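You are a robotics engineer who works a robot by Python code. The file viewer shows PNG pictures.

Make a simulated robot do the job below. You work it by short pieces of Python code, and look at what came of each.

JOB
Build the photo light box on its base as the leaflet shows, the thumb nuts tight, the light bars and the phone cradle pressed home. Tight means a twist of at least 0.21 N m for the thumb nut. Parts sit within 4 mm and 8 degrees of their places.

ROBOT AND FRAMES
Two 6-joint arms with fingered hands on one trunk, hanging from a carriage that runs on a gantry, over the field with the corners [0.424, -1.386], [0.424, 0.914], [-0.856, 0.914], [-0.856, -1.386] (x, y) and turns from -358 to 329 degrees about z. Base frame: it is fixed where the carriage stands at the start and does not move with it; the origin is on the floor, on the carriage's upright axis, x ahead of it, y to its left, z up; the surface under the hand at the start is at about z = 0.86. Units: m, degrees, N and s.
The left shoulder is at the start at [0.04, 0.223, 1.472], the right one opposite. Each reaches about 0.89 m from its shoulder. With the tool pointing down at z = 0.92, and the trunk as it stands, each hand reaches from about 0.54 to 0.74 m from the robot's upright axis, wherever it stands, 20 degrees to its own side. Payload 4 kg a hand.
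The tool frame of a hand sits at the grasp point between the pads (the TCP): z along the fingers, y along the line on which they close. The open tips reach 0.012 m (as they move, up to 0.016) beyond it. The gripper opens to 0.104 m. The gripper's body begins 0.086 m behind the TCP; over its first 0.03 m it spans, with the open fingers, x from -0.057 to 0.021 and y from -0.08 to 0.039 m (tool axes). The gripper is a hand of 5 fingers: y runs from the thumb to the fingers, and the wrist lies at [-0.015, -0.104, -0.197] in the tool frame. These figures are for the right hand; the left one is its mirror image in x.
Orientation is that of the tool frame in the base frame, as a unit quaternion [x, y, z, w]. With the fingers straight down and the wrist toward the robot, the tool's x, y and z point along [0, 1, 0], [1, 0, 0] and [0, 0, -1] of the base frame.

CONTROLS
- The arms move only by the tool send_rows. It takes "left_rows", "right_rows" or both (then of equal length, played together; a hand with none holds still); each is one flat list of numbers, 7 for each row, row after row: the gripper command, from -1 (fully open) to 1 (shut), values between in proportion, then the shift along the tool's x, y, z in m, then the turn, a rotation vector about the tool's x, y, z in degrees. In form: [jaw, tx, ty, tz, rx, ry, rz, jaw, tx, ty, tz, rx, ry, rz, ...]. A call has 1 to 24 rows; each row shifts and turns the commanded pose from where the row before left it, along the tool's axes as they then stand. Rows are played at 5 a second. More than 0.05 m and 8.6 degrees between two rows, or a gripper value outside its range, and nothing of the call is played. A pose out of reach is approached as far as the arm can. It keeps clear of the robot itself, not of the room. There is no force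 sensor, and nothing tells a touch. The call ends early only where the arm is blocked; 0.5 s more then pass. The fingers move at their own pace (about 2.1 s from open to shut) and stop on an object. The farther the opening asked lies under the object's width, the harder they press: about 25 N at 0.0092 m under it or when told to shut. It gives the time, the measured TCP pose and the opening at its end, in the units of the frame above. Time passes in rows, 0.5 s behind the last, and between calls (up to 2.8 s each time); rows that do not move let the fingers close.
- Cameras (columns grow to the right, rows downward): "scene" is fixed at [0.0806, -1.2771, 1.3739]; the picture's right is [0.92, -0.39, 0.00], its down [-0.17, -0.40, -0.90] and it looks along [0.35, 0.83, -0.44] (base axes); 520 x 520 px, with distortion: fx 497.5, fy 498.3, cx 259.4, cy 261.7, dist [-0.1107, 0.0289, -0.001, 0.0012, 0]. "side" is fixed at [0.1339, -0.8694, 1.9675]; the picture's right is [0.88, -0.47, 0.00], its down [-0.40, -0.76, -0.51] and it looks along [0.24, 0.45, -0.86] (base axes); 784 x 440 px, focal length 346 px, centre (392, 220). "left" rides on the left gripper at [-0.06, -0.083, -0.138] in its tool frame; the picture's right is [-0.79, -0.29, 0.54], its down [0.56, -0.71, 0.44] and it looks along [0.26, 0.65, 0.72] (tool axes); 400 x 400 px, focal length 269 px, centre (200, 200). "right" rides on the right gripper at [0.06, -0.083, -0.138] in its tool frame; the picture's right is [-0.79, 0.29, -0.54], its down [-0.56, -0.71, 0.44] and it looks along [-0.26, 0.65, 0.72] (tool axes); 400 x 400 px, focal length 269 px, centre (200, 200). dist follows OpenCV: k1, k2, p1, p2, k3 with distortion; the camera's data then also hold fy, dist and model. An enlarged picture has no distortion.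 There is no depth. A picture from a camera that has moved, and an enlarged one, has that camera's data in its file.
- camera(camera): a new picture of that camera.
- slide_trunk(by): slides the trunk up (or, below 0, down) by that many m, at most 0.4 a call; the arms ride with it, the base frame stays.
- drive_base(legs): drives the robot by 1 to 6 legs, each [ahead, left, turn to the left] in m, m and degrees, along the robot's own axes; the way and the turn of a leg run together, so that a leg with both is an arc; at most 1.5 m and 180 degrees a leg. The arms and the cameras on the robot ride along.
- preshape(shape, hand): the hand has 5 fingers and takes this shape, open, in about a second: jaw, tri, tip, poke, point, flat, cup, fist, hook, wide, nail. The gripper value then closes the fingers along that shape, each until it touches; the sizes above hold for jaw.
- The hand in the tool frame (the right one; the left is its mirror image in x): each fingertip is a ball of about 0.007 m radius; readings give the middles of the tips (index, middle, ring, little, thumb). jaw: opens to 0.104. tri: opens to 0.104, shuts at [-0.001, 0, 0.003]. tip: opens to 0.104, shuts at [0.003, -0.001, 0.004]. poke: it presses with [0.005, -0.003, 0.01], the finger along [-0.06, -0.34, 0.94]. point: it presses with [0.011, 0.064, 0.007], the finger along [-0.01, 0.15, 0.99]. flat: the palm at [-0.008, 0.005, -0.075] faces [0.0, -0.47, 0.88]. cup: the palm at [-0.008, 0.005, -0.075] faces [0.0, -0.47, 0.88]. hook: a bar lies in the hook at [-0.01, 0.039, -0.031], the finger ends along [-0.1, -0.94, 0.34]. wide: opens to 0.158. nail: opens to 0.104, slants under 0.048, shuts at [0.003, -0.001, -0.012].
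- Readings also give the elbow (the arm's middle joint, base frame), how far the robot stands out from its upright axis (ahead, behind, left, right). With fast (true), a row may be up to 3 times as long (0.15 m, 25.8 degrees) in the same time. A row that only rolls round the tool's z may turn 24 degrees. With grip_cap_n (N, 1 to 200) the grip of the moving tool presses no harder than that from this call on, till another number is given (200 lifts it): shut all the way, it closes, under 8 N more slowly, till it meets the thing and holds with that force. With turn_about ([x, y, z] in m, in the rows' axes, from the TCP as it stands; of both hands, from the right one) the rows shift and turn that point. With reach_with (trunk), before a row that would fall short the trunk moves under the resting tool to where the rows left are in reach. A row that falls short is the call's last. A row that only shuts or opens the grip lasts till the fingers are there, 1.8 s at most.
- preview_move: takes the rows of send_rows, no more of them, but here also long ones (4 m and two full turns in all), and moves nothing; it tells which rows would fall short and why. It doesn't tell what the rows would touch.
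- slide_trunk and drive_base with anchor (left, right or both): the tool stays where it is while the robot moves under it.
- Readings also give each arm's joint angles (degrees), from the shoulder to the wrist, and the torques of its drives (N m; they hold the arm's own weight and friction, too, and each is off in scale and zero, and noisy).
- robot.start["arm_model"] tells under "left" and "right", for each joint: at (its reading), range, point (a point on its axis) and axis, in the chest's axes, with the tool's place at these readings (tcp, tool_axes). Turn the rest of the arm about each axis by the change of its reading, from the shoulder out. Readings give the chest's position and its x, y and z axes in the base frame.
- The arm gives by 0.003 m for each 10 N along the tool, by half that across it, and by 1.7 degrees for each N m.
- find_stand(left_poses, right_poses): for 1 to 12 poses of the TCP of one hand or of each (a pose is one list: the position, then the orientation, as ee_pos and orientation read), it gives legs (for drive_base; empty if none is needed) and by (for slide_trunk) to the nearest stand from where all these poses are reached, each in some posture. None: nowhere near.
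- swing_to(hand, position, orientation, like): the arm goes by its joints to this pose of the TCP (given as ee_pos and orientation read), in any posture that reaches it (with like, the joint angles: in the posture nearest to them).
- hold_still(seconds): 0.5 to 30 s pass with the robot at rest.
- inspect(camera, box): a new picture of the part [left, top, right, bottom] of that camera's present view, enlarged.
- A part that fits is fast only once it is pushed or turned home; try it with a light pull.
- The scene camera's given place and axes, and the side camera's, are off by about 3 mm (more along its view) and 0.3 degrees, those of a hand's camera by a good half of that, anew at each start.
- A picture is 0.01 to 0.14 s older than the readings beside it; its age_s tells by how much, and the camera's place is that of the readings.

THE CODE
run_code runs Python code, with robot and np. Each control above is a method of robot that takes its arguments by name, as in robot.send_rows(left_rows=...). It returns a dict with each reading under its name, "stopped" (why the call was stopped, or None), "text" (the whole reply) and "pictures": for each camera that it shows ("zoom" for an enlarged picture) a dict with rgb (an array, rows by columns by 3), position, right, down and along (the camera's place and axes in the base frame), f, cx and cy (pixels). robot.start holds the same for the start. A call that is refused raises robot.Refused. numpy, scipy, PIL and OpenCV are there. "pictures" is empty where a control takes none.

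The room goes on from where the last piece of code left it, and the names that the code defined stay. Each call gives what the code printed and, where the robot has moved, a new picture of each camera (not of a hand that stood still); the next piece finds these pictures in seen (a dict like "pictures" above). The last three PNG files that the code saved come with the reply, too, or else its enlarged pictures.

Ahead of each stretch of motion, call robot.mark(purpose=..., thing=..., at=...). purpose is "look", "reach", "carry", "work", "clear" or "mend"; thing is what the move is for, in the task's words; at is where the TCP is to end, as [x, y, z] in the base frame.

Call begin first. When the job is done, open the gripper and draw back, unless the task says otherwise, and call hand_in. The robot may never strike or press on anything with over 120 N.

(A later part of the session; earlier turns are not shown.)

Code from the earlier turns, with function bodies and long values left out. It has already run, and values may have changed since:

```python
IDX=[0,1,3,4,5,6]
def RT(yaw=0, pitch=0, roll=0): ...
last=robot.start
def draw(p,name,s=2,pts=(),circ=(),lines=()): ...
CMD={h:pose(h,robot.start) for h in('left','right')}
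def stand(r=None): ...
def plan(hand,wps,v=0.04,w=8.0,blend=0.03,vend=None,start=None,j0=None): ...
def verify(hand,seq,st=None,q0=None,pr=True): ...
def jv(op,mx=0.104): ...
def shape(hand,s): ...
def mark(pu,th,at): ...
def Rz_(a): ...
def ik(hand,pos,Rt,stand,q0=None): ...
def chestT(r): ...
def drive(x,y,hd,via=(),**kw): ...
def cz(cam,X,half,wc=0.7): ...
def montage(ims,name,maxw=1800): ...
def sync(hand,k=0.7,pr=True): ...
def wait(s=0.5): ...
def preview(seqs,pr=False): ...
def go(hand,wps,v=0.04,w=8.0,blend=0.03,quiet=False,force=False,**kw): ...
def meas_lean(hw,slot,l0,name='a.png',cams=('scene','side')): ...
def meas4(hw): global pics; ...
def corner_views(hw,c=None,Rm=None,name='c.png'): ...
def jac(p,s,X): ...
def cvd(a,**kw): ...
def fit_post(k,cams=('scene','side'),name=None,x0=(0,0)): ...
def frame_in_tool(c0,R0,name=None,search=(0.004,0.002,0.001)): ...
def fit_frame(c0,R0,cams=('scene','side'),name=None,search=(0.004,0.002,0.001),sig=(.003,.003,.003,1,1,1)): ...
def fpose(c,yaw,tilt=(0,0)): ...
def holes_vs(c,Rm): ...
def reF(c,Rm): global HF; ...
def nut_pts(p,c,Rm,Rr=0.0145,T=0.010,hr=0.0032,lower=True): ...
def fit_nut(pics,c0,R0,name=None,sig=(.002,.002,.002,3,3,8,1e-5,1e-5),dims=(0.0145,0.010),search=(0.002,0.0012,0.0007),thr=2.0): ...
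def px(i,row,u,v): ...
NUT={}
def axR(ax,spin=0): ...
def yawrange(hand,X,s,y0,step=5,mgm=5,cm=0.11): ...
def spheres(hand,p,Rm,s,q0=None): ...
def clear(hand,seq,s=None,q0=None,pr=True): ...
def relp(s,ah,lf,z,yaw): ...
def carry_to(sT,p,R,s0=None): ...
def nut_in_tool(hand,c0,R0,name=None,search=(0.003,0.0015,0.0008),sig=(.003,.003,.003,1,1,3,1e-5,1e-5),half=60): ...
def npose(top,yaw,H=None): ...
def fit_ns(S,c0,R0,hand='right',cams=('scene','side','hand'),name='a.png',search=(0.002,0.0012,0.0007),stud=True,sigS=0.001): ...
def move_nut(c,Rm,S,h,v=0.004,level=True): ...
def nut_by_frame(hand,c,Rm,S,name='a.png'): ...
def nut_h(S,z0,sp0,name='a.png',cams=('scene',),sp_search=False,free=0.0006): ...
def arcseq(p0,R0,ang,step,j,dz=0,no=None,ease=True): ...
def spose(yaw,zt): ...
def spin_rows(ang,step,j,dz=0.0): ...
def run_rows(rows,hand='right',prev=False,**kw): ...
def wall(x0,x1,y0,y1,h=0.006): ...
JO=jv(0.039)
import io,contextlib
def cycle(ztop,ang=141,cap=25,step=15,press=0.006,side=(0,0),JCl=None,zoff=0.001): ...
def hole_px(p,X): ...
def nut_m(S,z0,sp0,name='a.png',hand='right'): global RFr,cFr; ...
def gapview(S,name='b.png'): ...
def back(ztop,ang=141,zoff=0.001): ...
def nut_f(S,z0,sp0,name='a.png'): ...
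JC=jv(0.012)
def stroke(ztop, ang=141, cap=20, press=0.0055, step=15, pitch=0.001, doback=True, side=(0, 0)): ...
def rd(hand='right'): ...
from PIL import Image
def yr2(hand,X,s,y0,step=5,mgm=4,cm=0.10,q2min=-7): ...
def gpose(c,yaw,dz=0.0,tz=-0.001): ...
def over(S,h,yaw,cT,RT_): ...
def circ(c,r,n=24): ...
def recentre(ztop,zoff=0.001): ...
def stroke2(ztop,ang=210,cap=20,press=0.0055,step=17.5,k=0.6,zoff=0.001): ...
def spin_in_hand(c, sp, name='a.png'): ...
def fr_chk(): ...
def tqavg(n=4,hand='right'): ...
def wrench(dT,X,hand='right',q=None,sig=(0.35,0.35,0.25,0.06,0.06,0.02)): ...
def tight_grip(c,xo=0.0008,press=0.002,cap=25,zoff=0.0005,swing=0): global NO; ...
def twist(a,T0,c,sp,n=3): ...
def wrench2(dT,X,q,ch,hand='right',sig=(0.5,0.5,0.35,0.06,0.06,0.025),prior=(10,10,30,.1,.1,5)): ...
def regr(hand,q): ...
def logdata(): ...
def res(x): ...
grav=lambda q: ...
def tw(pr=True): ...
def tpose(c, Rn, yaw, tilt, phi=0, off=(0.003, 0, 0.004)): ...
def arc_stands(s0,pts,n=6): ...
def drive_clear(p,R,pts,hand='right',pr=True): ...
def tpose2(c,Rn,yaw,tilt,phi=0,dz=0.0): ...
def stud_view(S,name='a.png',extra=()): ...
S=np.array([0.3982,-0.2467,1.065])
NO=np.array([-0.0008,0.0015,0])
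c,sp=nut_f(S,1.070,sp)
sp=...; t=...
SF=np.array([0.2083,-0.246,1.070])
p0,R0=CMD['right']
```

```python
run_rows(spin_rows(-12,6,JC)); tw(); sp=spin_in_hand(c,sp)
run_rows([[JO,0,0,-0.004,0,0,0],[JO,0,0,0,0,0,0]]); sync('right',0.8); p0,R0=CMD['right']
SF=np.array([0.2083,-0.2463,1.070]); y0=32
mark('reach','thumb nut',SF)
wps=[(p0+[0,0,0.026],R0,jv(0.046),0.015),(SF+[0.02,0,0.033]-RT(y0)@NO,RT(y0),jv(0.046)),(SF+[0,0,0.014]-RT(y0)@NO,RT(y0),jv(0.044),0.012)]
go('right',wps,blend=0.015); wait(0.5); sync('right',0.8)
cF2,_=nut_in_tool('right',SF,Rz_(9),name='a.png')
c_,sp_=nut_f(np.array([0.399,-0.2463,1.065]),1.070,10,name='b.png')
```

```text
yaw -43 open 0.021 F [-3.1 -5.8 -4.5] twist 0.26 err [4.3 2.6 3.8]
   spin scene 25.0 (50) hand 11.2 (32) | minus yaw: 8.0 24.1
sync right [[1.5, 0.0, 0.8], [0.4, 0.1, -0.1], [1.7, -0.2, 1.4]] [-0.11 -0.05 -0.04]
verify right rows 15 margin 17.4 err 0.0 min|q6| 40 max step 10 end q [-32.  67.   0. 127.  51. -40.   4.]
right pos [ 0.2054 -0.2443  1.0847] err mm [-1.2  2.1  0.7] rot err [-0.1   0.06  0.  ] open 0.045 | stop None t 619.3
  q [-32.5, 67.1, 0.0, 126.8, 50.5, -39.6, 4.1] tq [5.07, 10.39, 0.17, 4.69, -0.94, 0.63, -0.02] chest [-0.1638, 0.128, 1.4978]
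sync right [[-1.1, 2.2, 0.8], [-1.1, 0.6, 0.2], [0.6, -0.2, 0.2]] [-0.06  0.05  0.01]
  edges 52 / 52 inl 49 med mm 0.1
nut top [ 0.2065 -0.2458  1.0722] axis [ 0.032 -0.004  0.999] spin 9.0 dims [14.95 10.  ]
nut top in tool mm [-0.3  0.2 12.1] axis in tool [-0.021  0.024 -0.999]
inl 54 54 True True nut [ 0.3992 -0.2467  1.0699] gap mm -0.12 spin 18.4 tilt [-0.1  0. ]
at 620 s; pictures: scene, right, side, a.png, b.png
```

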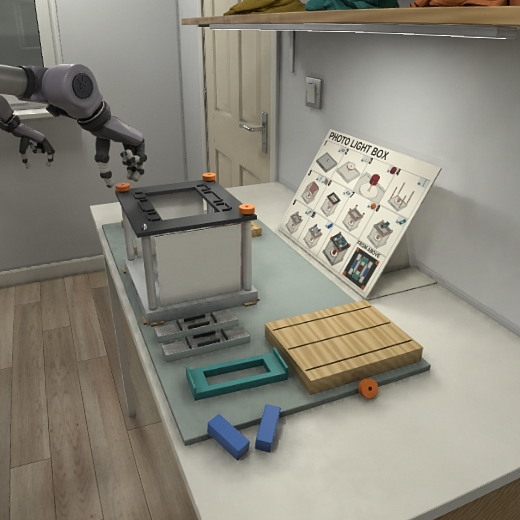

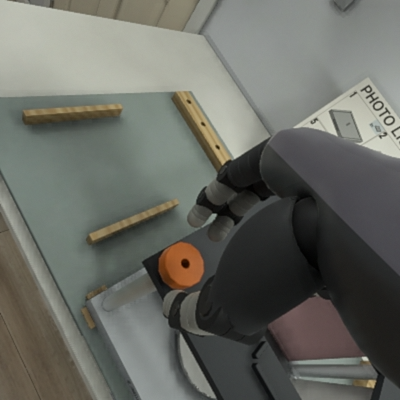

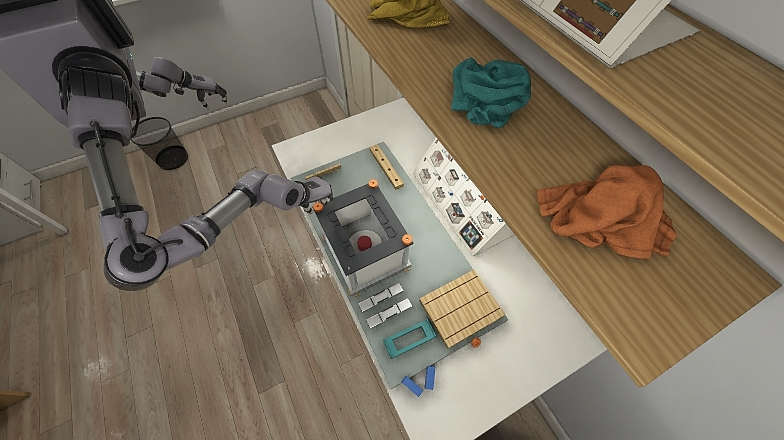

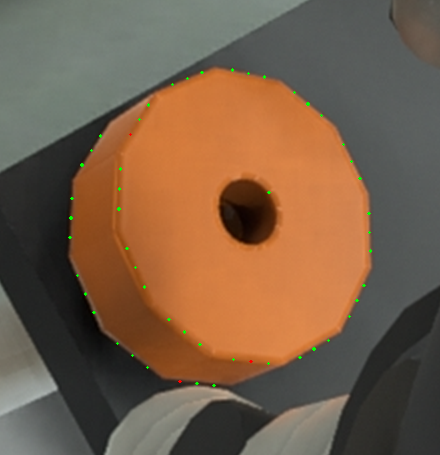

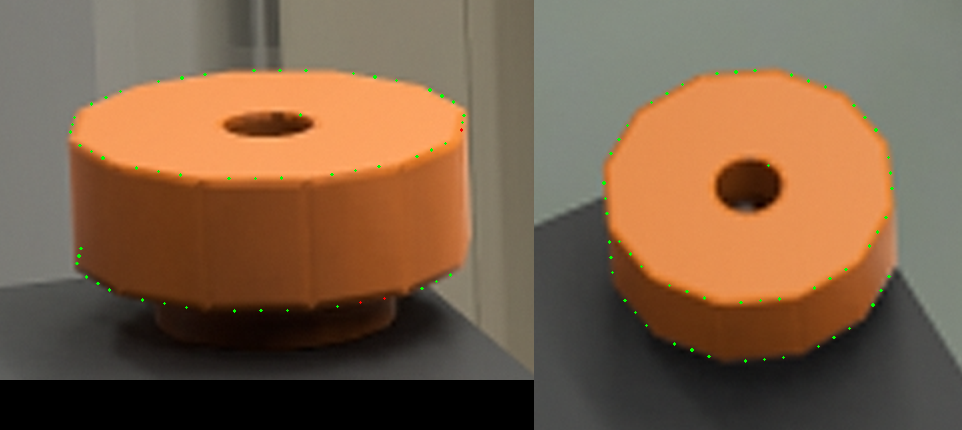

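```python
mark('work','thumb nut',SF); PV=np.array([0.2081,-0.2462,0]); c=SF.copy()
go('right',[(np.array([PV[0],PV[1],1.0703])-RT(y0)@NO,RT(y0),JO)],v=0.006,quiet=True)
stroke2(1.0700,ang=26,step=9,zoff=0.0,cap=22,k=0.4); t=tw(); sp=spin_in_hand(c,9)
for i in range(2):
    if t>0.35: break
    run_rows(spin_rows(-14,7,JC)); t=tw(); sp=spin_in_hand(c,sp)
fr_chk()
montage([draw(cz('right',c,60),None,1.5),draw(cz('scene',c-[0,0,0.005],14),None,1.15)],'a.png')
```

```text
[0.3 0.3 0.1] yaw 6.0 open 0.0206 tq [1.58, 8.25, 0.2, 2.54, -1.31, -0.49, 0.04] err [0.8 1.8 4.1] rot [ 0.17 -0.15  0.62]
yaw 6 open 0.0206 F [ 0.8 -4.3 -7.4] twist 0.32 err [0.8 1.8 4.1]
   spin scene 5.8 (51) hand 3.0 (47) | minus yaw: 29.8 27.0
yaw -8 open 0.0141 F [ -5.1 -10.5  -2.6] twist -0.02 err [1.8 3.9 2.2]
   spin scene 27.1 (47) hand 7.1 (22) | minus yaw: 5.1 15.1
yaw -22 open 0.0128 F [-4.9 -8.  -6.9] twist 0.04 err [3.9 2.8 3.2]
   spin scene 20.5 (48) hand 29.6 (21) | minus yaw: 12.5 21.6
   frame [ 0.3005 -0.361   1.0556] tilt [-0.54  0.02] yaw 90.26
at 626 s; pictures: scene, right, side, a.png
```

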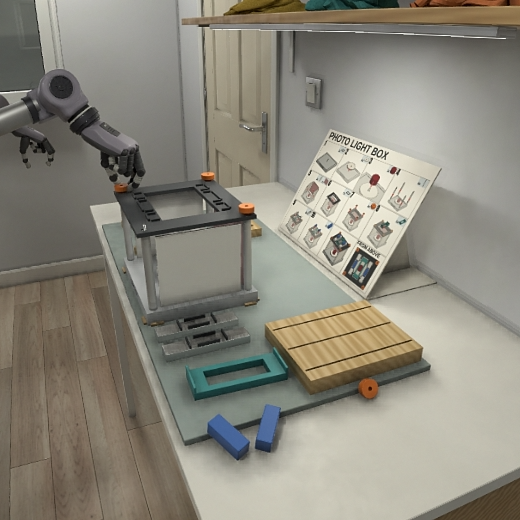

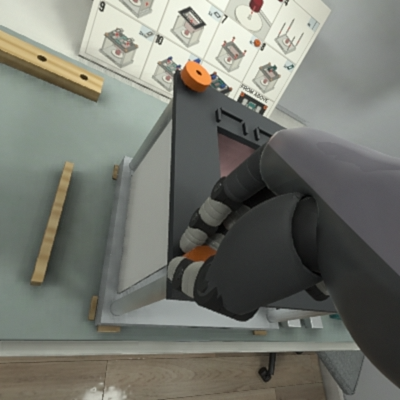

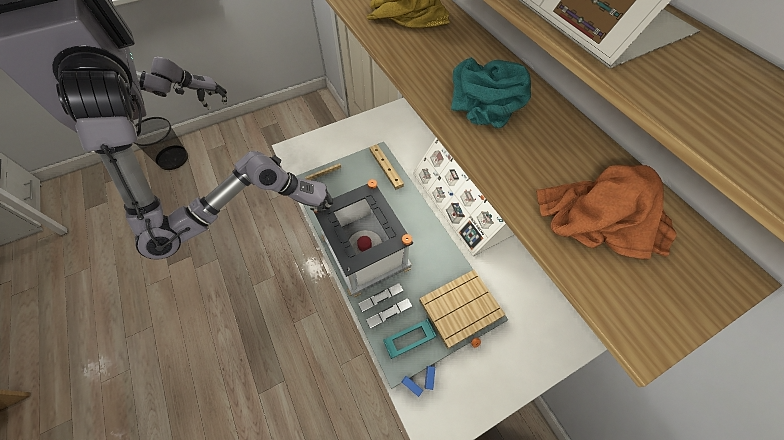

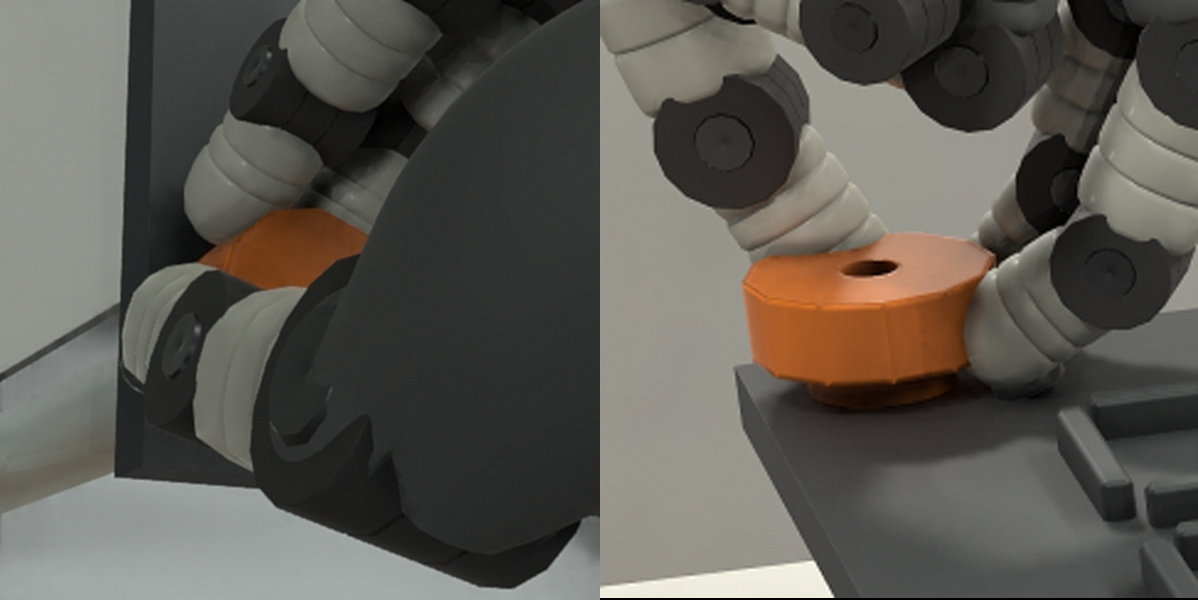

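```python
run_rows([[JO,0,0,-0.004,0,0,0],[JO,0,0,0,0,0,0]]); sync('right',0.8); p0,R0=CMD['right']
mark('clear','thumb nut',p0+[0,0,0.035])
go('right',[(p0+[0,0,0.035],R0,jv(0.06),0.012)],grip_cap_n=200); wait(0.5); cFr,RFr=fr_chk()
nut_f(SF,1.070,20,name='b.png')
r=robot.inspect(camera='scene',box=[100,160,280,340]); Image.fromarray(r['pictures']['zoom']['rgb']).resize((1040,1040)).save('a.png')
```

```text
sync right [[1.1, 2.2, 1.1], [1.2, 1.8, -0.9], [1.1, 0.0, -0.8]] [ 0.2   0.13 -0.06]
verify right rows 4 margin 10.9 err 0.0 min|q6| 77 max step 2 end q [-18.  26.   0. 133.   3. -82.  38.]
right pos [ 0.208  -0.2439  1.1041] err mm [ 0.1 -0.1  0.8] rot err [-0.    0.28  0.  ] open 0.0574 | stop None t 628.1
  q [-18.6, 25.9, 0.0, 133.1, 3.0, -81.7, 38.2] tq [4.37, 6.86, 0.21, 6.98, -1.13, 0.51, 0.02] chest [-0.1638, 0.128, 1.4978]
   frame [ 0.3018 -0.3603  1.0549] tilt [-0.06  0.05] yaw 90.08
inl 55 49 True False nut [ 0.2072 -0.2472  1.0701] gap mm 0.05 spin 28.0 tilt [0.3 0.2]
at 629 s; pictures: scene, right, side, b.png, a.png
```

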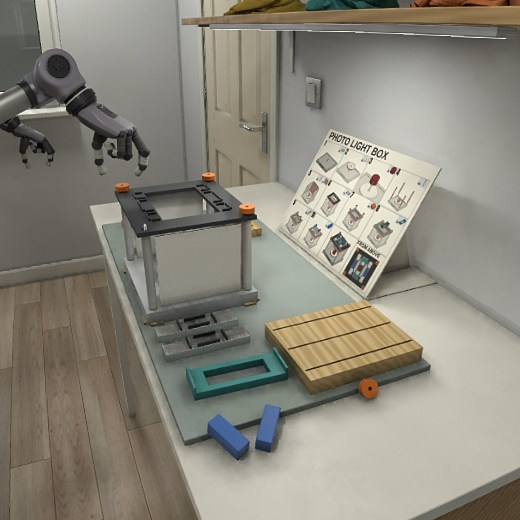

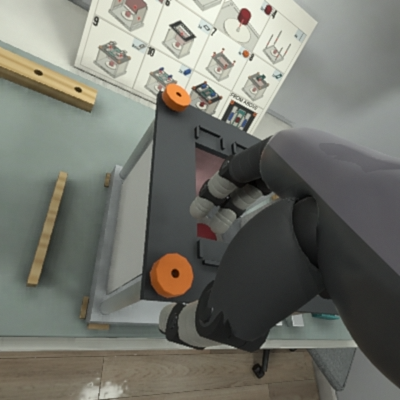

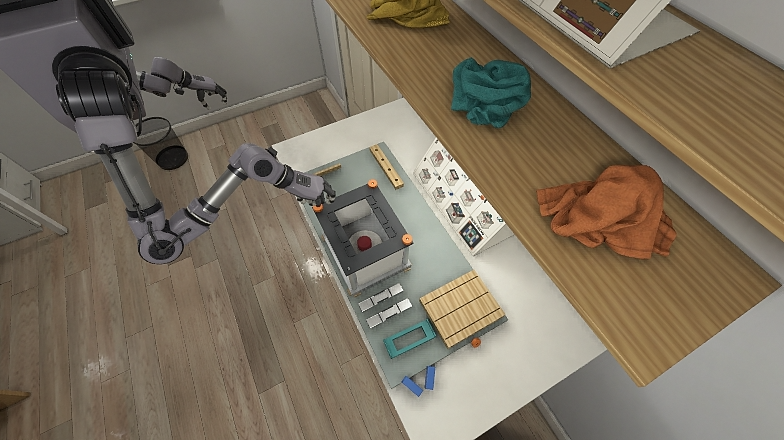

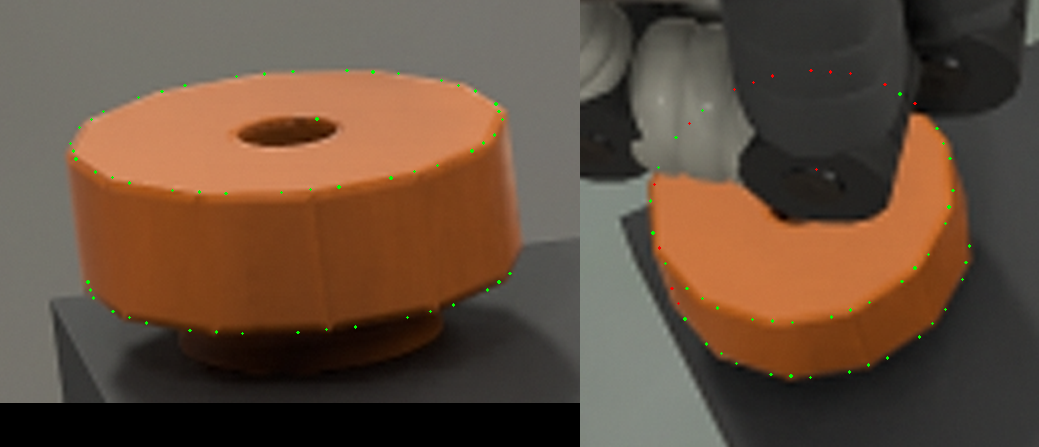

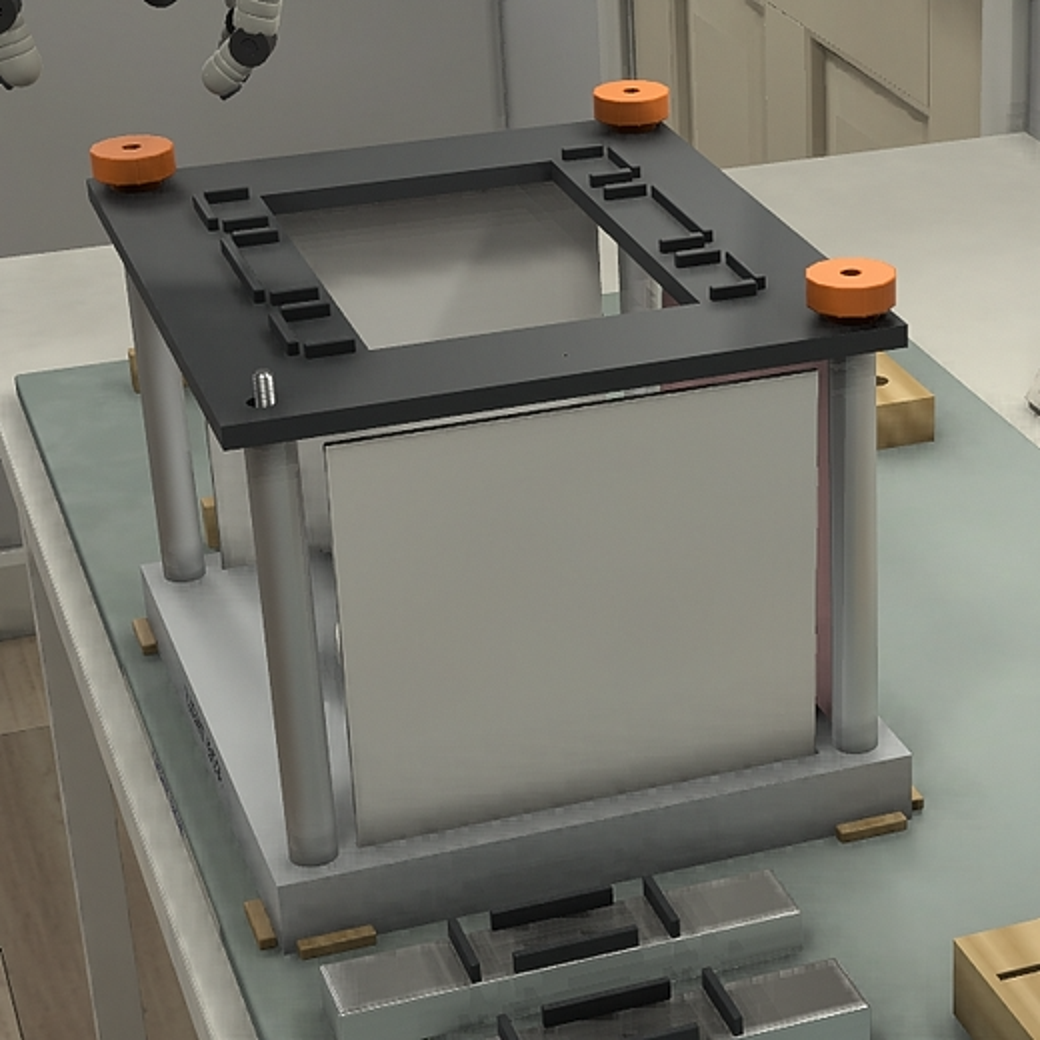

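```python
cB,spB=nut_f(np.array([0.398,-0.4765,1.065]),1.070,8,name='b.png')
print(yr2('right',cB,stand(),0))
c3,R3=NUT['n3']
for tilt in(25,32):
    pg,Rg=tpose2(c3,R3,0,tilt,0,0.0003)
    for s_ in[(-0.08,-0.45,0),(-0.05,-0.40,0),(-0.1,-0.5,0),(-0.1,-0.45,-10),(-0.05,-0.35,-15),(-0.12,-0.55,5)]:
        print(tilt,s_,end=''); clear('right',[(pg+[0,0,0.08],Rg),(pg,Rg)],(*s_,1.498))
```

```text
inl 55 55 True True nut [ 0.3978 -0.4759  1.07  ] gap mm -0.01 spin 23.6 tilt [-0.   0.3]
([-105, 20], ['cond', 'cond'])
25 (-0.08, -0.45, 0)  clear {'rack': (39, 'thumb'), 'table': (16, 'kn')} mg 40 cond 0.2 e 0.0 q [ 19  17  54  49 -45 -12]
25 (-0.05, -0.4, 0)  clear {'rack': (39, 'thumb'), 'table': (16, 'kn')} mg 47 cond 0.19 e 0.0 q [ 16  24  55  57 -46 -16]
25 (-0.1, -0.5, 0)  clear {'rack': (39, 'thumb'), 'table': (16, 'kn')} mg 35 cond 0.21 e 0.0 q [ 21  12  53  41 -43  -7]
25 (-0.1, -0.45, -10)  clear {'rack': (39, 'thumb'), 'table': (16, 'kn')} mg 20 cond 0.02 e 0.177 q [ 42   7  22  48 -39 -28]
25 (-0.05, -0.35, -15)  clear {'rack': (39, 'thumb'), 'table': (16, 'kn')} mg 0 cond 0.1 e 0.269 q [ 53  13   2  59 -41 -48]
25 (-0.12, -0.55, 5)  clear {'rack': (39, 'thumb'), 'table': (16, 'kn')} mg 34 cond 0.24 e 0.0 q [ 18  11  57  35 -41   1]
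32 (-0.08, -0.45, 0)  clear {'rack': (44, 'thumb'), 'table': (8, 'kn')} mg 43 cond 0.14 e 0.0 q [ 24  20  45  62 -47 -20]
32 (-0.05, -0.4, 0)  clear {'rack': (44, 'thumb'), 'table': (8, 'kn')} mg 42 cond 0.13 e 0.0 q [ 21  25  44  70 -49 -25]
32 (-0.1, -0.5, 0)  clear {'rack': (44, 'thumb'), 'table': (8, 'kn')} mg 37 cond 0.16 e 0.0 q [ 24  14  46  54 -45 -14]
32 (-0.1, -0.45, -10)  clear {'rack': (44, 'thumb'), 'table': (8, 'kn')} mg 3 cond 0.08 e 0.218 q [ 50  10   5  61 -40 -40]
32 (-0.05, -0.35, -15)  clear {'rack': (44, 'thumb'), 'table': (8, 'kn')} mg 30 cond 0.08 e 0.449 q [ 36  14  32  56 -54 -30]
32 (-0.12, -0.55, 5)  clear {'rack': (44, 'thumb'), 'table': (8, 'kn')} mg 37 cond 0.19 e 0.0 q [ 20  14  53  49 -42  -5]
at 629 s; pictures: b.png
```

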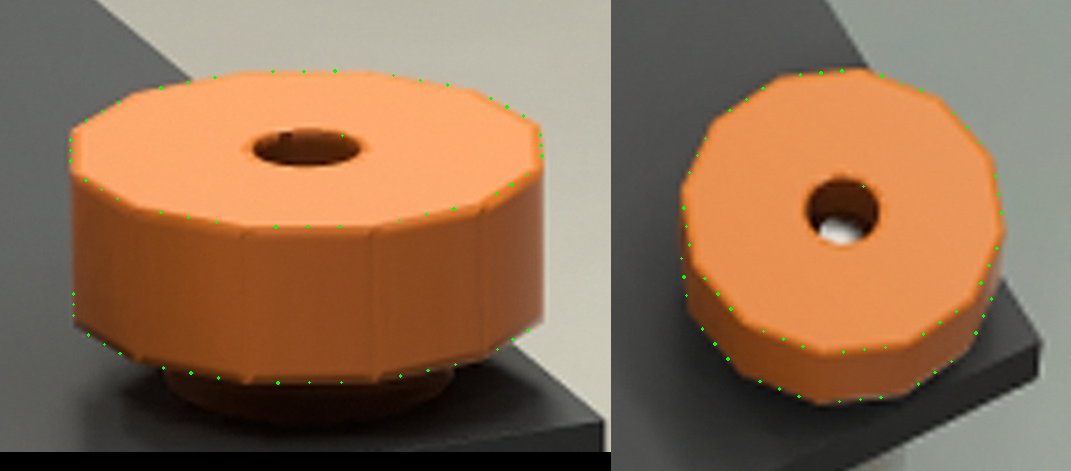

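```python
q=None
for y in(16,1,-14,-29,-44,-59,-74,-90):
    print(y,end=''); clear('right',[(cB-RT(y)@NO,RT(y))])
```

```text
16  clear {'box': (18, 'kn')} mg 49 cond 0.16 e 0.0 q [ 34  42  52  59 -66 -45]
1  clear {'box': (18, 'kn')} mg 55 cond 0.22 e 0.0 q [ 27  41  62  49 -60 -22]
-14  clear {'box': (19, 'kn')} mg 57 cond 0.27 e 0.0 q [ 23  39  67  36 -58   0]
-29  clear {'box': (20, 'kn')} mg 55 cond 0.3 e 0.0 q [ 23  36  69  21 -60  20]
-44  clear {'box': (20, 'kn')} mg 51 cond 0.31 e 0.0 q [ 24  32  67   8 -64  36]
-59  clear {'box': (19, 'kn')} mg 46 cond 0.3 e 0.0 q [ 28  29  63  -3 -69  51]
-74  clear {'box': (18, 'kn')} mg 41 cond 0.27 e 0.0 q [ 33  26  56 -12 -74  65]
-90  clear {'box': (17, 'kn')} mg 36 cond 0.22 e 0.0 q [ 40  23  45 -19 -79  79]
at 629 s; pictures: none, as the robot has not moved
```

```python
y0=-13.5; cB[2]=1.070; c=cB.copy(); PV=np.array([cB[0]-0.0002,cB[1]-0.0003,0]); NO=np.array([-0.0004,0.0015,0])
mark('reach','thumb nut',cB)
go('right',[(cB+[-0.012,0.012,0.032]-RT(y0)@NO,RT(y0),jv(0.046)),(cB+[0,0,0.014]-RT(y0)@NO,RT(y0),jv(0.044),0.012)],blend=0.015); wait(0.5); sync('right',0.8)
c2_,_=nut_in_tool('right',cB,Rz_(23))
mark('work','thumb nut',cB)
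go('right',[(np.array([PV[0],PV[1],1.0703])-RT(y0)@NO,RT(y0),JO)],v=0.006,quiet=True)
def tw2():
    t=tw(); rr=last; q=np.array(rr['right_joint angles']); d=np.zeros(7); d[IDX]=np.array(rr['right_joint torques'])[IDX]-grav(q)
    with contextlib.redirect_stdout(io.StringIO()): w=wrench2(d,np.array(rr['right_ee_pos'])-[0,0,0.004],q,chestT(rr))
    return t,np.hypot(w[0],w[1])
stroke2(1.0700,ang=28,step=9.5,zoff=0.0,cap=22,k=0.5); t,fl=tw2(); sp=spin_in_hand(c,23)
for i in range(3):
    if t>0.31 or fl>4: break
    run_rows(spin_rows(-15,7.5,JC)); t,fl=tw2(); sp=spin_in_hand(c,sp)
fr_chk()
montage([draw(cz('right',c,60),None,1.5),draw(cz('scene',c-[0,0,0.005],14),None,1.15)],'a.png')
```

```text
verify right rows 11 margin 13.1 err 0.0 min|q6| 60 max step 10 end q [ 23.  40.   0.  69.  37. -60.   1.]
right pos [ 0.395  -0.4758  1.0846] err mm [-1.4 -0.6  0.6] rot err [0.09 0.07 0.1 ] open 0.0457 | stop None t 631.3
  q [22.6, 40.6, 0.0, 69.8, 36.8, -59.9, 0.6] tq [13.53, 12.63, 0.13, 6.79, -0.95, 0.8, 0.04] chest [-0.1638, 0.128, 1.4978]
sync right [[-1.4, -0.5, 0.3], [-1.6, -0.7, 0.6], [-1.4, -1.0, 0.7]] [-0.09  0.01  0.11]
  edges 52 / 52 inl 52 med mm 0.06
nut top [ 0.3968 -0.4764  1.0703] axis [-0.005  0.004  1.   ] spin 23.8 dims [14.95 10.  ]
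nut top in tool mm [-0.2  1.7 14.2] axis in tool [ 0.001 -0.005 -1.   ]
[0.4 0.4 0.1] yaw -41.5 open 0.0198 tq [11.84, 9.88, 0.18, 4.17, -1.01, 0.4, 0.09] err [2.1 0.  3.1] rot [ 0.18 -0.67  0.38]
yaw -41 open 0.0198 F [ 2.7 -3.6 -7.9] twist 0.19 err [2.1 0.  3.1]
   spin scene 12.8 (49) hand 9.1 (45) | minus yaw: 24.3 20.6
   frame [ 0.3019 -0.3605  1.0549] tilt [0.   0.02] yaw 90.09
at 635 s; pictures: scene, right, side, a.png
```

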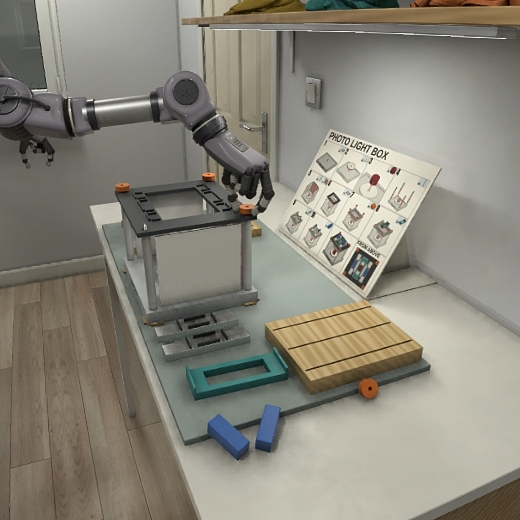

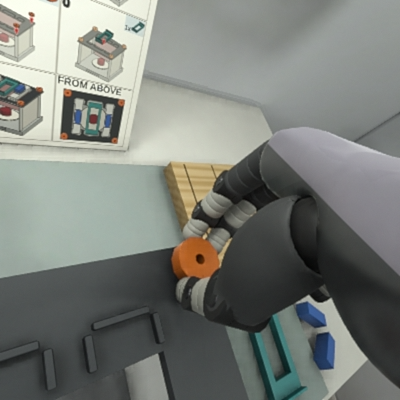

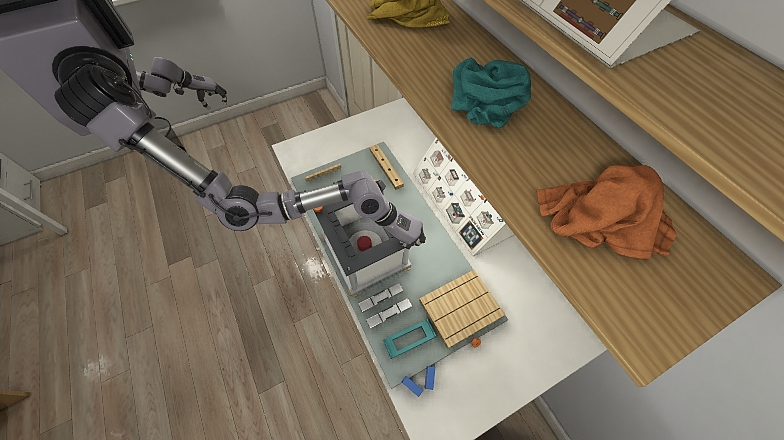

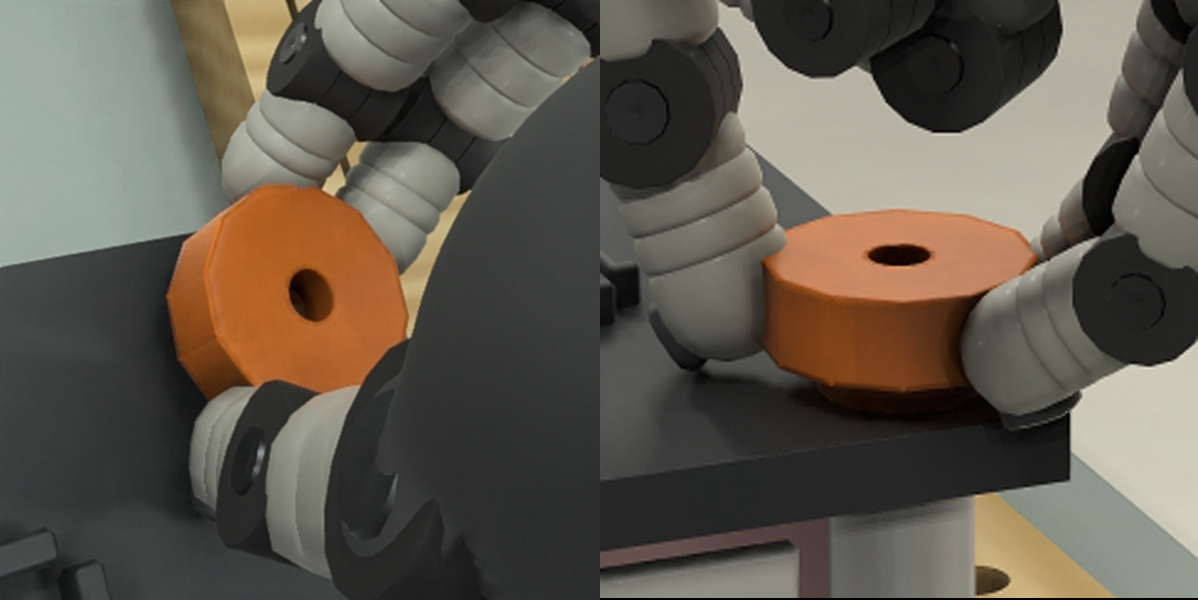

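```python
def tw2():
    t=tw(); rr=last; q=np.array(rr['right_joint angles']); d=np.zeros(7); d[IDX]=np.array(rr['right_joint torques'])[IDX]-grav(q)
    with contextlib.redirect_stdout(io.StringIO()): w=wrench2(d,np.array(rr['right_ee_pos'])-[0,0,0.004],q,chestT(rr))
    fx=-(CMD['right'][1].T@w[:3])[0]; return t,fx
for i in range(3):
    run_rows(spin_rows(-15,7.5,JC)); t,fx=tw2(); sp=spin_in_hand(c,sp); print('   fx',round(fx,1))
    if t>0.31 or fx>4 or last['right_opening']<0.018: break
fr_chk()
montage([draw(cz('right',c,60),None,1.5),draw(cz('scene',c-[0,0,0.005],14),None,1.15)],'a.png')
```

```text
yaw -56 open 0.0196 F [ 2.3 -1.2 -5.8] twist 0.22 err [ 1.4 -0.6  3. ]
   spin scene 23.9 (45) hand 21.9 (46) | minus yaw: 20.4 18.4
   fx -1.3
yaw -71 open 0.0197 F [ 2.1 -0.8 -6.7] twist 0.30 err [ 1.4 -1.   3.5]
   spin scene 11.7 (37) hand 7.4 (45) | minus yaw: 23.1 18.8
   fx -1.7
yaw -86 open 0.0165 F [-2.8 -1.8 -5.1] twist 0.03 err [2.7 0.3 3.2]
   spin scene 27.3 (36) hand 7.5 (22) | minus yaw: 23.8 4.0
   fx 2.9
   frame [ 0.3002 -0.3604  1.0551] tilt [-0.2   0.04] yaw 89.6
at 639 s; pictures: scene, right, side, a.png
```

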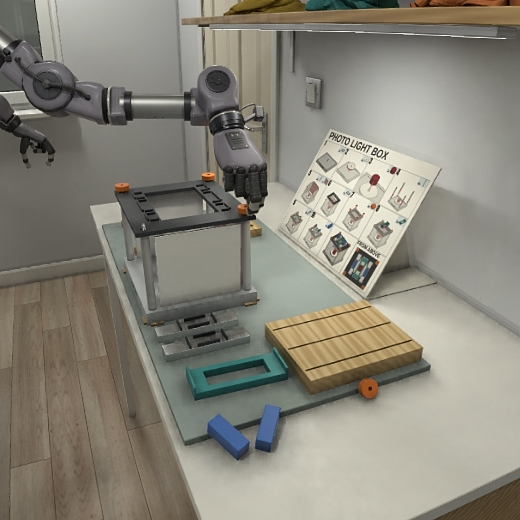

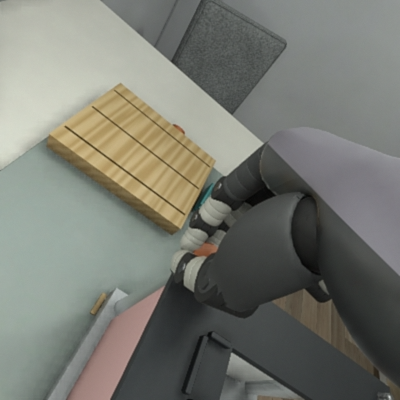

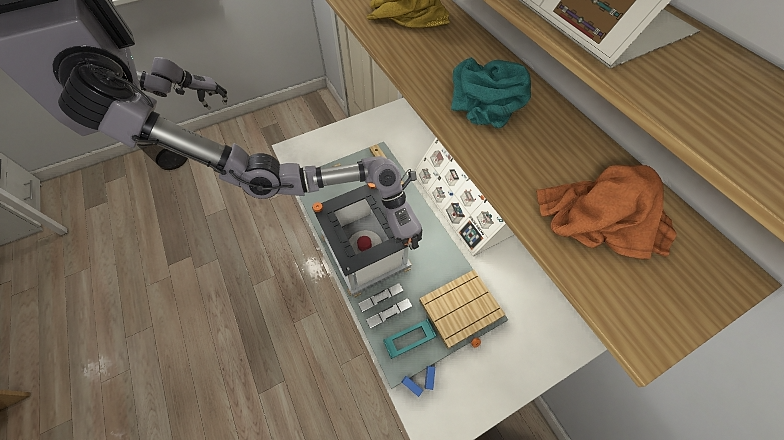

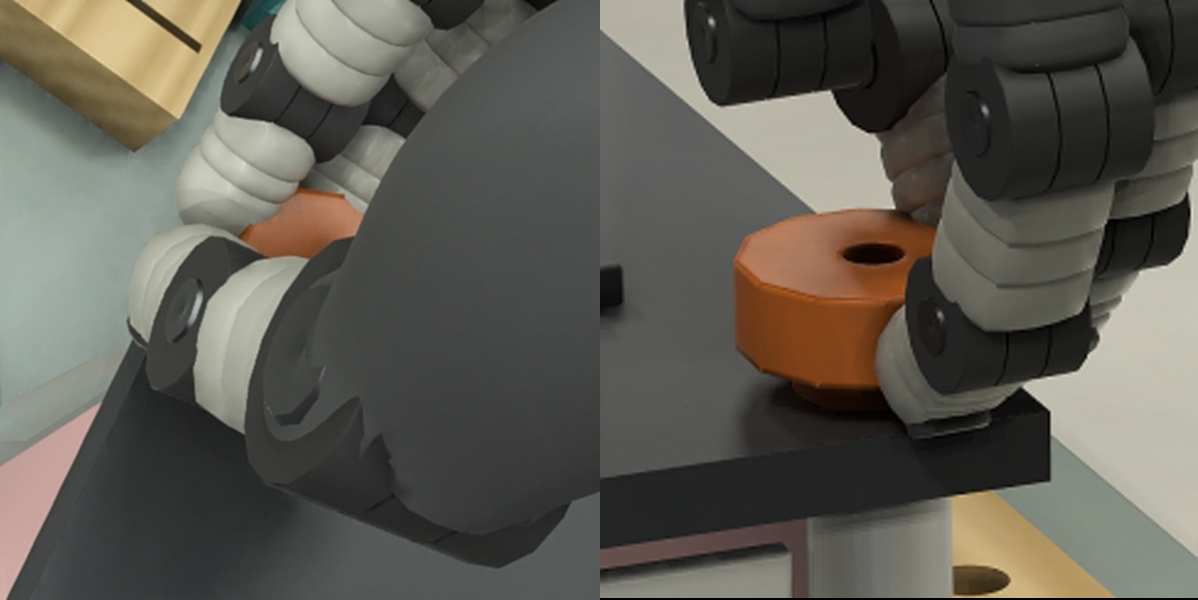

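```python
run_rows([[JO,0,0,-0.004,0,0,0],[JO,0,0,0,0,0,0]]); sync('right',0.8); p0,R0=CMD['right']
cFr,RFr=fr_chk()
s3=(-0.085,-0.47,2,stand()[3]); pg,Rg=tpose2(c3,R3,0,25,0,0.0003); print(pg)
pA=pg+[-0.01,-0.01,0.09]; p1,R1=carry_to(s3,pA,Rg); print(p1)
for P_ in[np.array([0.385,-0.33,1.115])]:
    RR=RT(-15); wps=[(p0+[0,0,0.035],R0,jv(0.06),0.015),(P_,RR,jv(0.10))]
    seq=plan('right',wps); clear('right',seq,q0=np.array(last['right_joint angles']))
    drive_clear(P_,RR,[s3[:3]])
    pe,Re=carry_to(stand(),P_,RR,s0=s3); print(pe); clear('right',plan('right',[(pg-Rg[:,2]*0.04,Rg)],start=(pe,Re)),s3)
drive_clear(*CMD['left'],[s3[:3]],'left')
```

```text
sync right [[0.3, 0.7, -0.1], [1.0, 0.9, 0.2], [1.8, -0.4, 0.2]] [-0.03 -0.3  -0.21]
   frame [ 0.3012 -0.3606  1.0549] tilt [0.02 0.03] yaw 89.81
[ 0.4649 -0.8051  0.8764]
[ 0.3655 -0.2334  0.9664]
  clear {'box': (22, 'kn'), 'shelf': (75, 'wrist')} mg 32 cond 0.24 e 0.0 q [ 14  29  97  19 -76  18]
[-0.15  0.03  0.49] [ 0.399 -0.427  1.115] 62 | [-0.14 -0.07  0.79] [ 0.414 -0.524  1.115] 75 | [-0.13 -0.17  1.09] [ 0.429 -0.621  1.115] 119 | [-0.11 -0.27  1.4 ] [ 0.445 -0.718  1.115] 104 | [-0.1  -0.37  1.7 ] [ 0.461 -0.814  1.115] 88 | [-0.08 -0.47  2.  ] [ 0.477 -0.911  1.115] 72 | 
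min clear 62 mg 39 cond 0.37
[ 0.4774 -0.9109  1.115 ]
  clear {'shelf': (79, 'wrist'), 'rack': (76, 'thumb'), 'table': (52, 'kn')} mg 42 cond 0.26 e 0.0 q [ 14  20  66  46 -49  -2]
[-0.15  0.03  0.49] [0.034 0.419 0.955] 210 | [-0.14 -0.07  0.79] [0.044 0.32  0.955] 164 | [-0.13 -0.17  1.09] [0.055 0.221 0.955] 144 | [-0.11 -0.27  1.4 ] [0.066 0.122 0.955] 137 | [-0.1  -0.37  1.7 ] [0.078 0.023 0.955] 131 | [-0.08 -0.47  2.  ] [ 0.09  -0.075  0.955] 126 | 
min clear 126 mg 9 cond 0.16
at 640 s; pictures: scene, right, side, 1597_zoom.png, 1598_zoom.png
```

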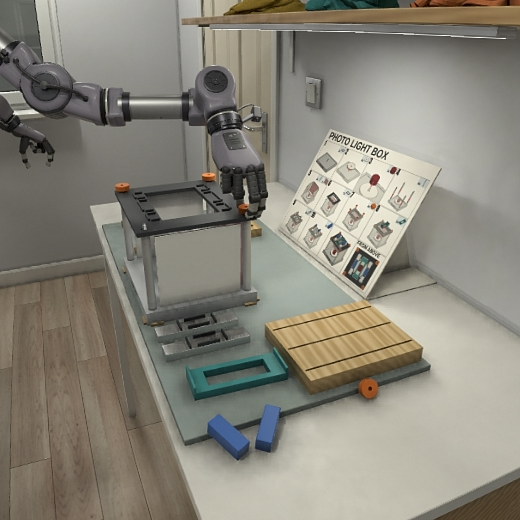

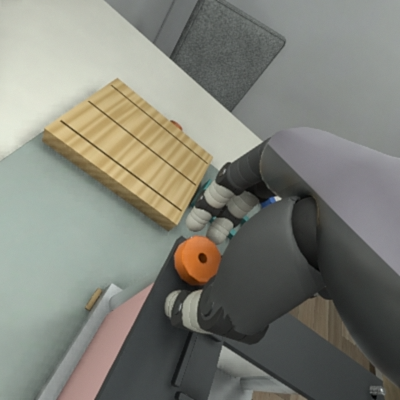

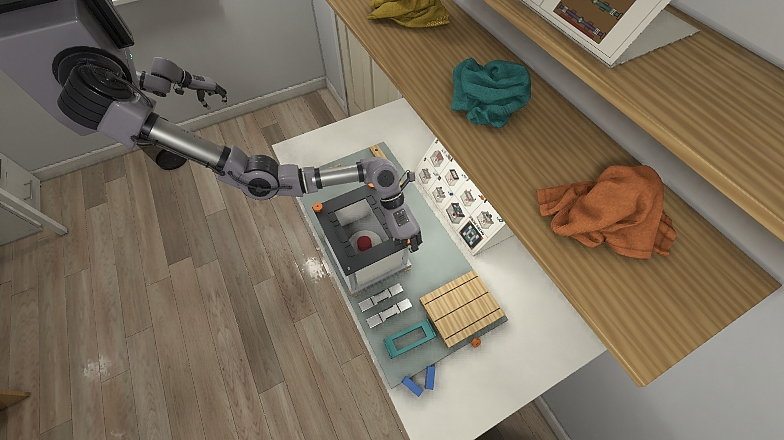

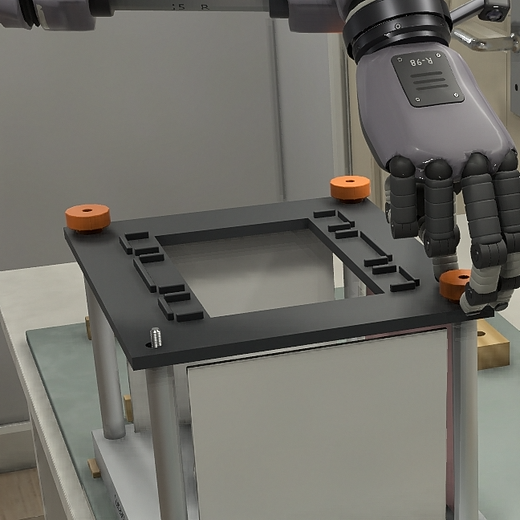

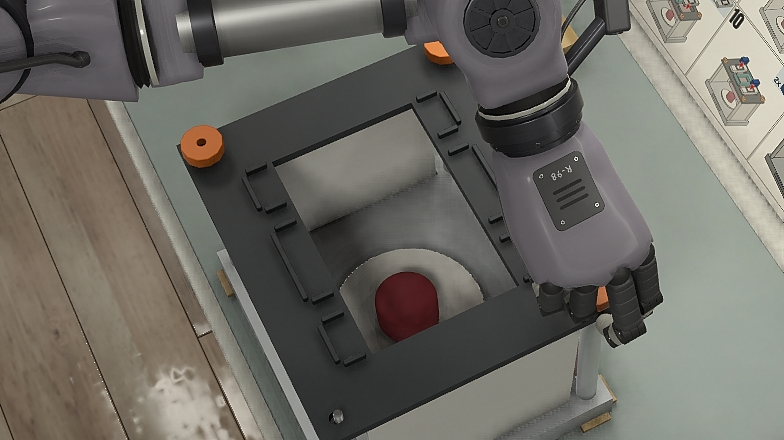

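```python
mark('reach','thumb nut',pg)
go('right',[(p0+[0,0,0.035],R0,jv(0.06),0.015),(np.array([0.378,-0.30,1.115]),RT(-14),jv(0.10))],grip_cap_n=200); shape('right','tip')
drive(*s3[:3]); sync('right',0.8)
go('right',[(pg-Rg[:,2]*0.06,Rg,jv(0.052)),(pg-Rg[:,2]*0.03,Rg,jv(0.046),0.012)]); wait(0.5); sync('right',0.8); print(last['right_fingertips'])
ca,Ra=nut_in_tool('right',c3,R3,name='a.png',sig=(.002,.002,.002,2,2,5,1e-5,1e-5))
nut_f(np.array([0.397,-0.4765,1.065]),1.070,8,name='b.png')
```

```text
verify right rows 13 margin 31.7 err 0.0 min|q6| 78 max step 8 end q [ 13.  26.   0. 101.  15. -78.  18.]
right pos [ 0.3778 -0.3026  1.1171] err mm [-0.2 -2.6  2.1] rot err [-0.25 -0.05 -0.13] open 0.0962 | stop None t 643.1
  q [13.2, 25.6, 0.0, 101.5, 15.1, -78.3, 18.2] tq [13.11, 8.38, 0.13, 6.75, -0.94, 0.71, 0.06] chest [-0.1631, 0.1284, 1.4986]
0.0991 [[0.0114, 0.0574, 0.0032], [-0.0103, -0.0025, -0.0424], [-0.0262, -0.007, -0.0556], [-0.0412, -0.0101, -0.0623], [0.0001, -0.0601, 0.0026]]
stand [-0.0816 -0.4692  2.2695  1.4985] [[0.9992, 0.0396, 0.0], [-0.0396, 0.9992, -0.0001], [0.0, 0.0001, 1.0]] [-0.0859, -0.4674, 2.2]
left pos [ 0.0925 -0.0694  0.955 ] err mm [0.5 4.2 0.4] rot err [-0.16  0.   -0.61] open 0.0502 | stop None t 647.6
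  q [-57.2, 34.4, 0.0, 116.6, -10.3, -25.0, 47.4] tq [-4.59, 4.45, -0.79, 6.81, -0.74, 0.35, 0.01] chest [-0.0816, -0.4692, 1.4985]
right pos [ 0.4733 -0.8787  1.1156] err mm [-1.3 -0.8  0.7] rot err [-0.16  0.02 -0.24] open 0.1012 | stop None t 647.6
  q [13.0, 25.6, 0.0, 101.6, 15.1, -78.4, 18.4] tq [12.63, 7.63, 0.1, 7.15, -1.01, 0.67, 0.01] chest [-0.0816, -0.4692, 1.4985]
sync right [[-1.3, -0.8, 0.7], [-1.0, -1.0, 0.7], [-1.2, 0.2, 2.5]] [-0.23  0.03 -0.17]
verify right rows 9 margin 39.5 err 0.0 min|q6| 47 max step 7 end q [ 13.  20.   0.  65.  46. -47.  -2.]
right pos [ 0.4656 -0.8174  0.9043] err mm [0.3 0.3 0.7] rot err [ 0.03 -0.05 -0.11] open 0.0458 | stop None t 650.6
  q [13.3, 20.1, 0.0, 65.7, 46.0, -47.5, -2.0] tq [12.92, 7.12, 0.27, 6.99, -0.47, 0.55, 0.01] chest [-0.0816, -0.4695, 1.4985]
sync right [[0.3, 0.3, 0.7], [0.1, 0.4, 1.1], [-0.1, -0.5, 0.2]] [ 0.04 -0.01 -0.04]
[[0.008, 0.0289, 0.0039], [-0.0101, -0.0039, -0.0467], [-0.0262, -0.0069, -0.0546], [-0.0412, -0.0101, -0.0623], [0.0, -0.0307, 0.0029]]
  edges 55 / 55 inl 50 med mm 0.12
nut top [ 0.4648 -0.8065  0.8788] axis [ 0.049 -0.87   0.49 ] spin 25.1 dims [14.95 10.  ]
nut top in tool mm [-0.6 -0.2 27.7] axis in tool [-0.57   0.119 -0.813]
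inl 55 55 True True nut [ 0.3965 -0.4761  1.0699] gap mm -0.07 spin 14.6 tilt [0.1 0.2]
at 651 s; pictures: scene, right, left, side, a.png, b.png
```

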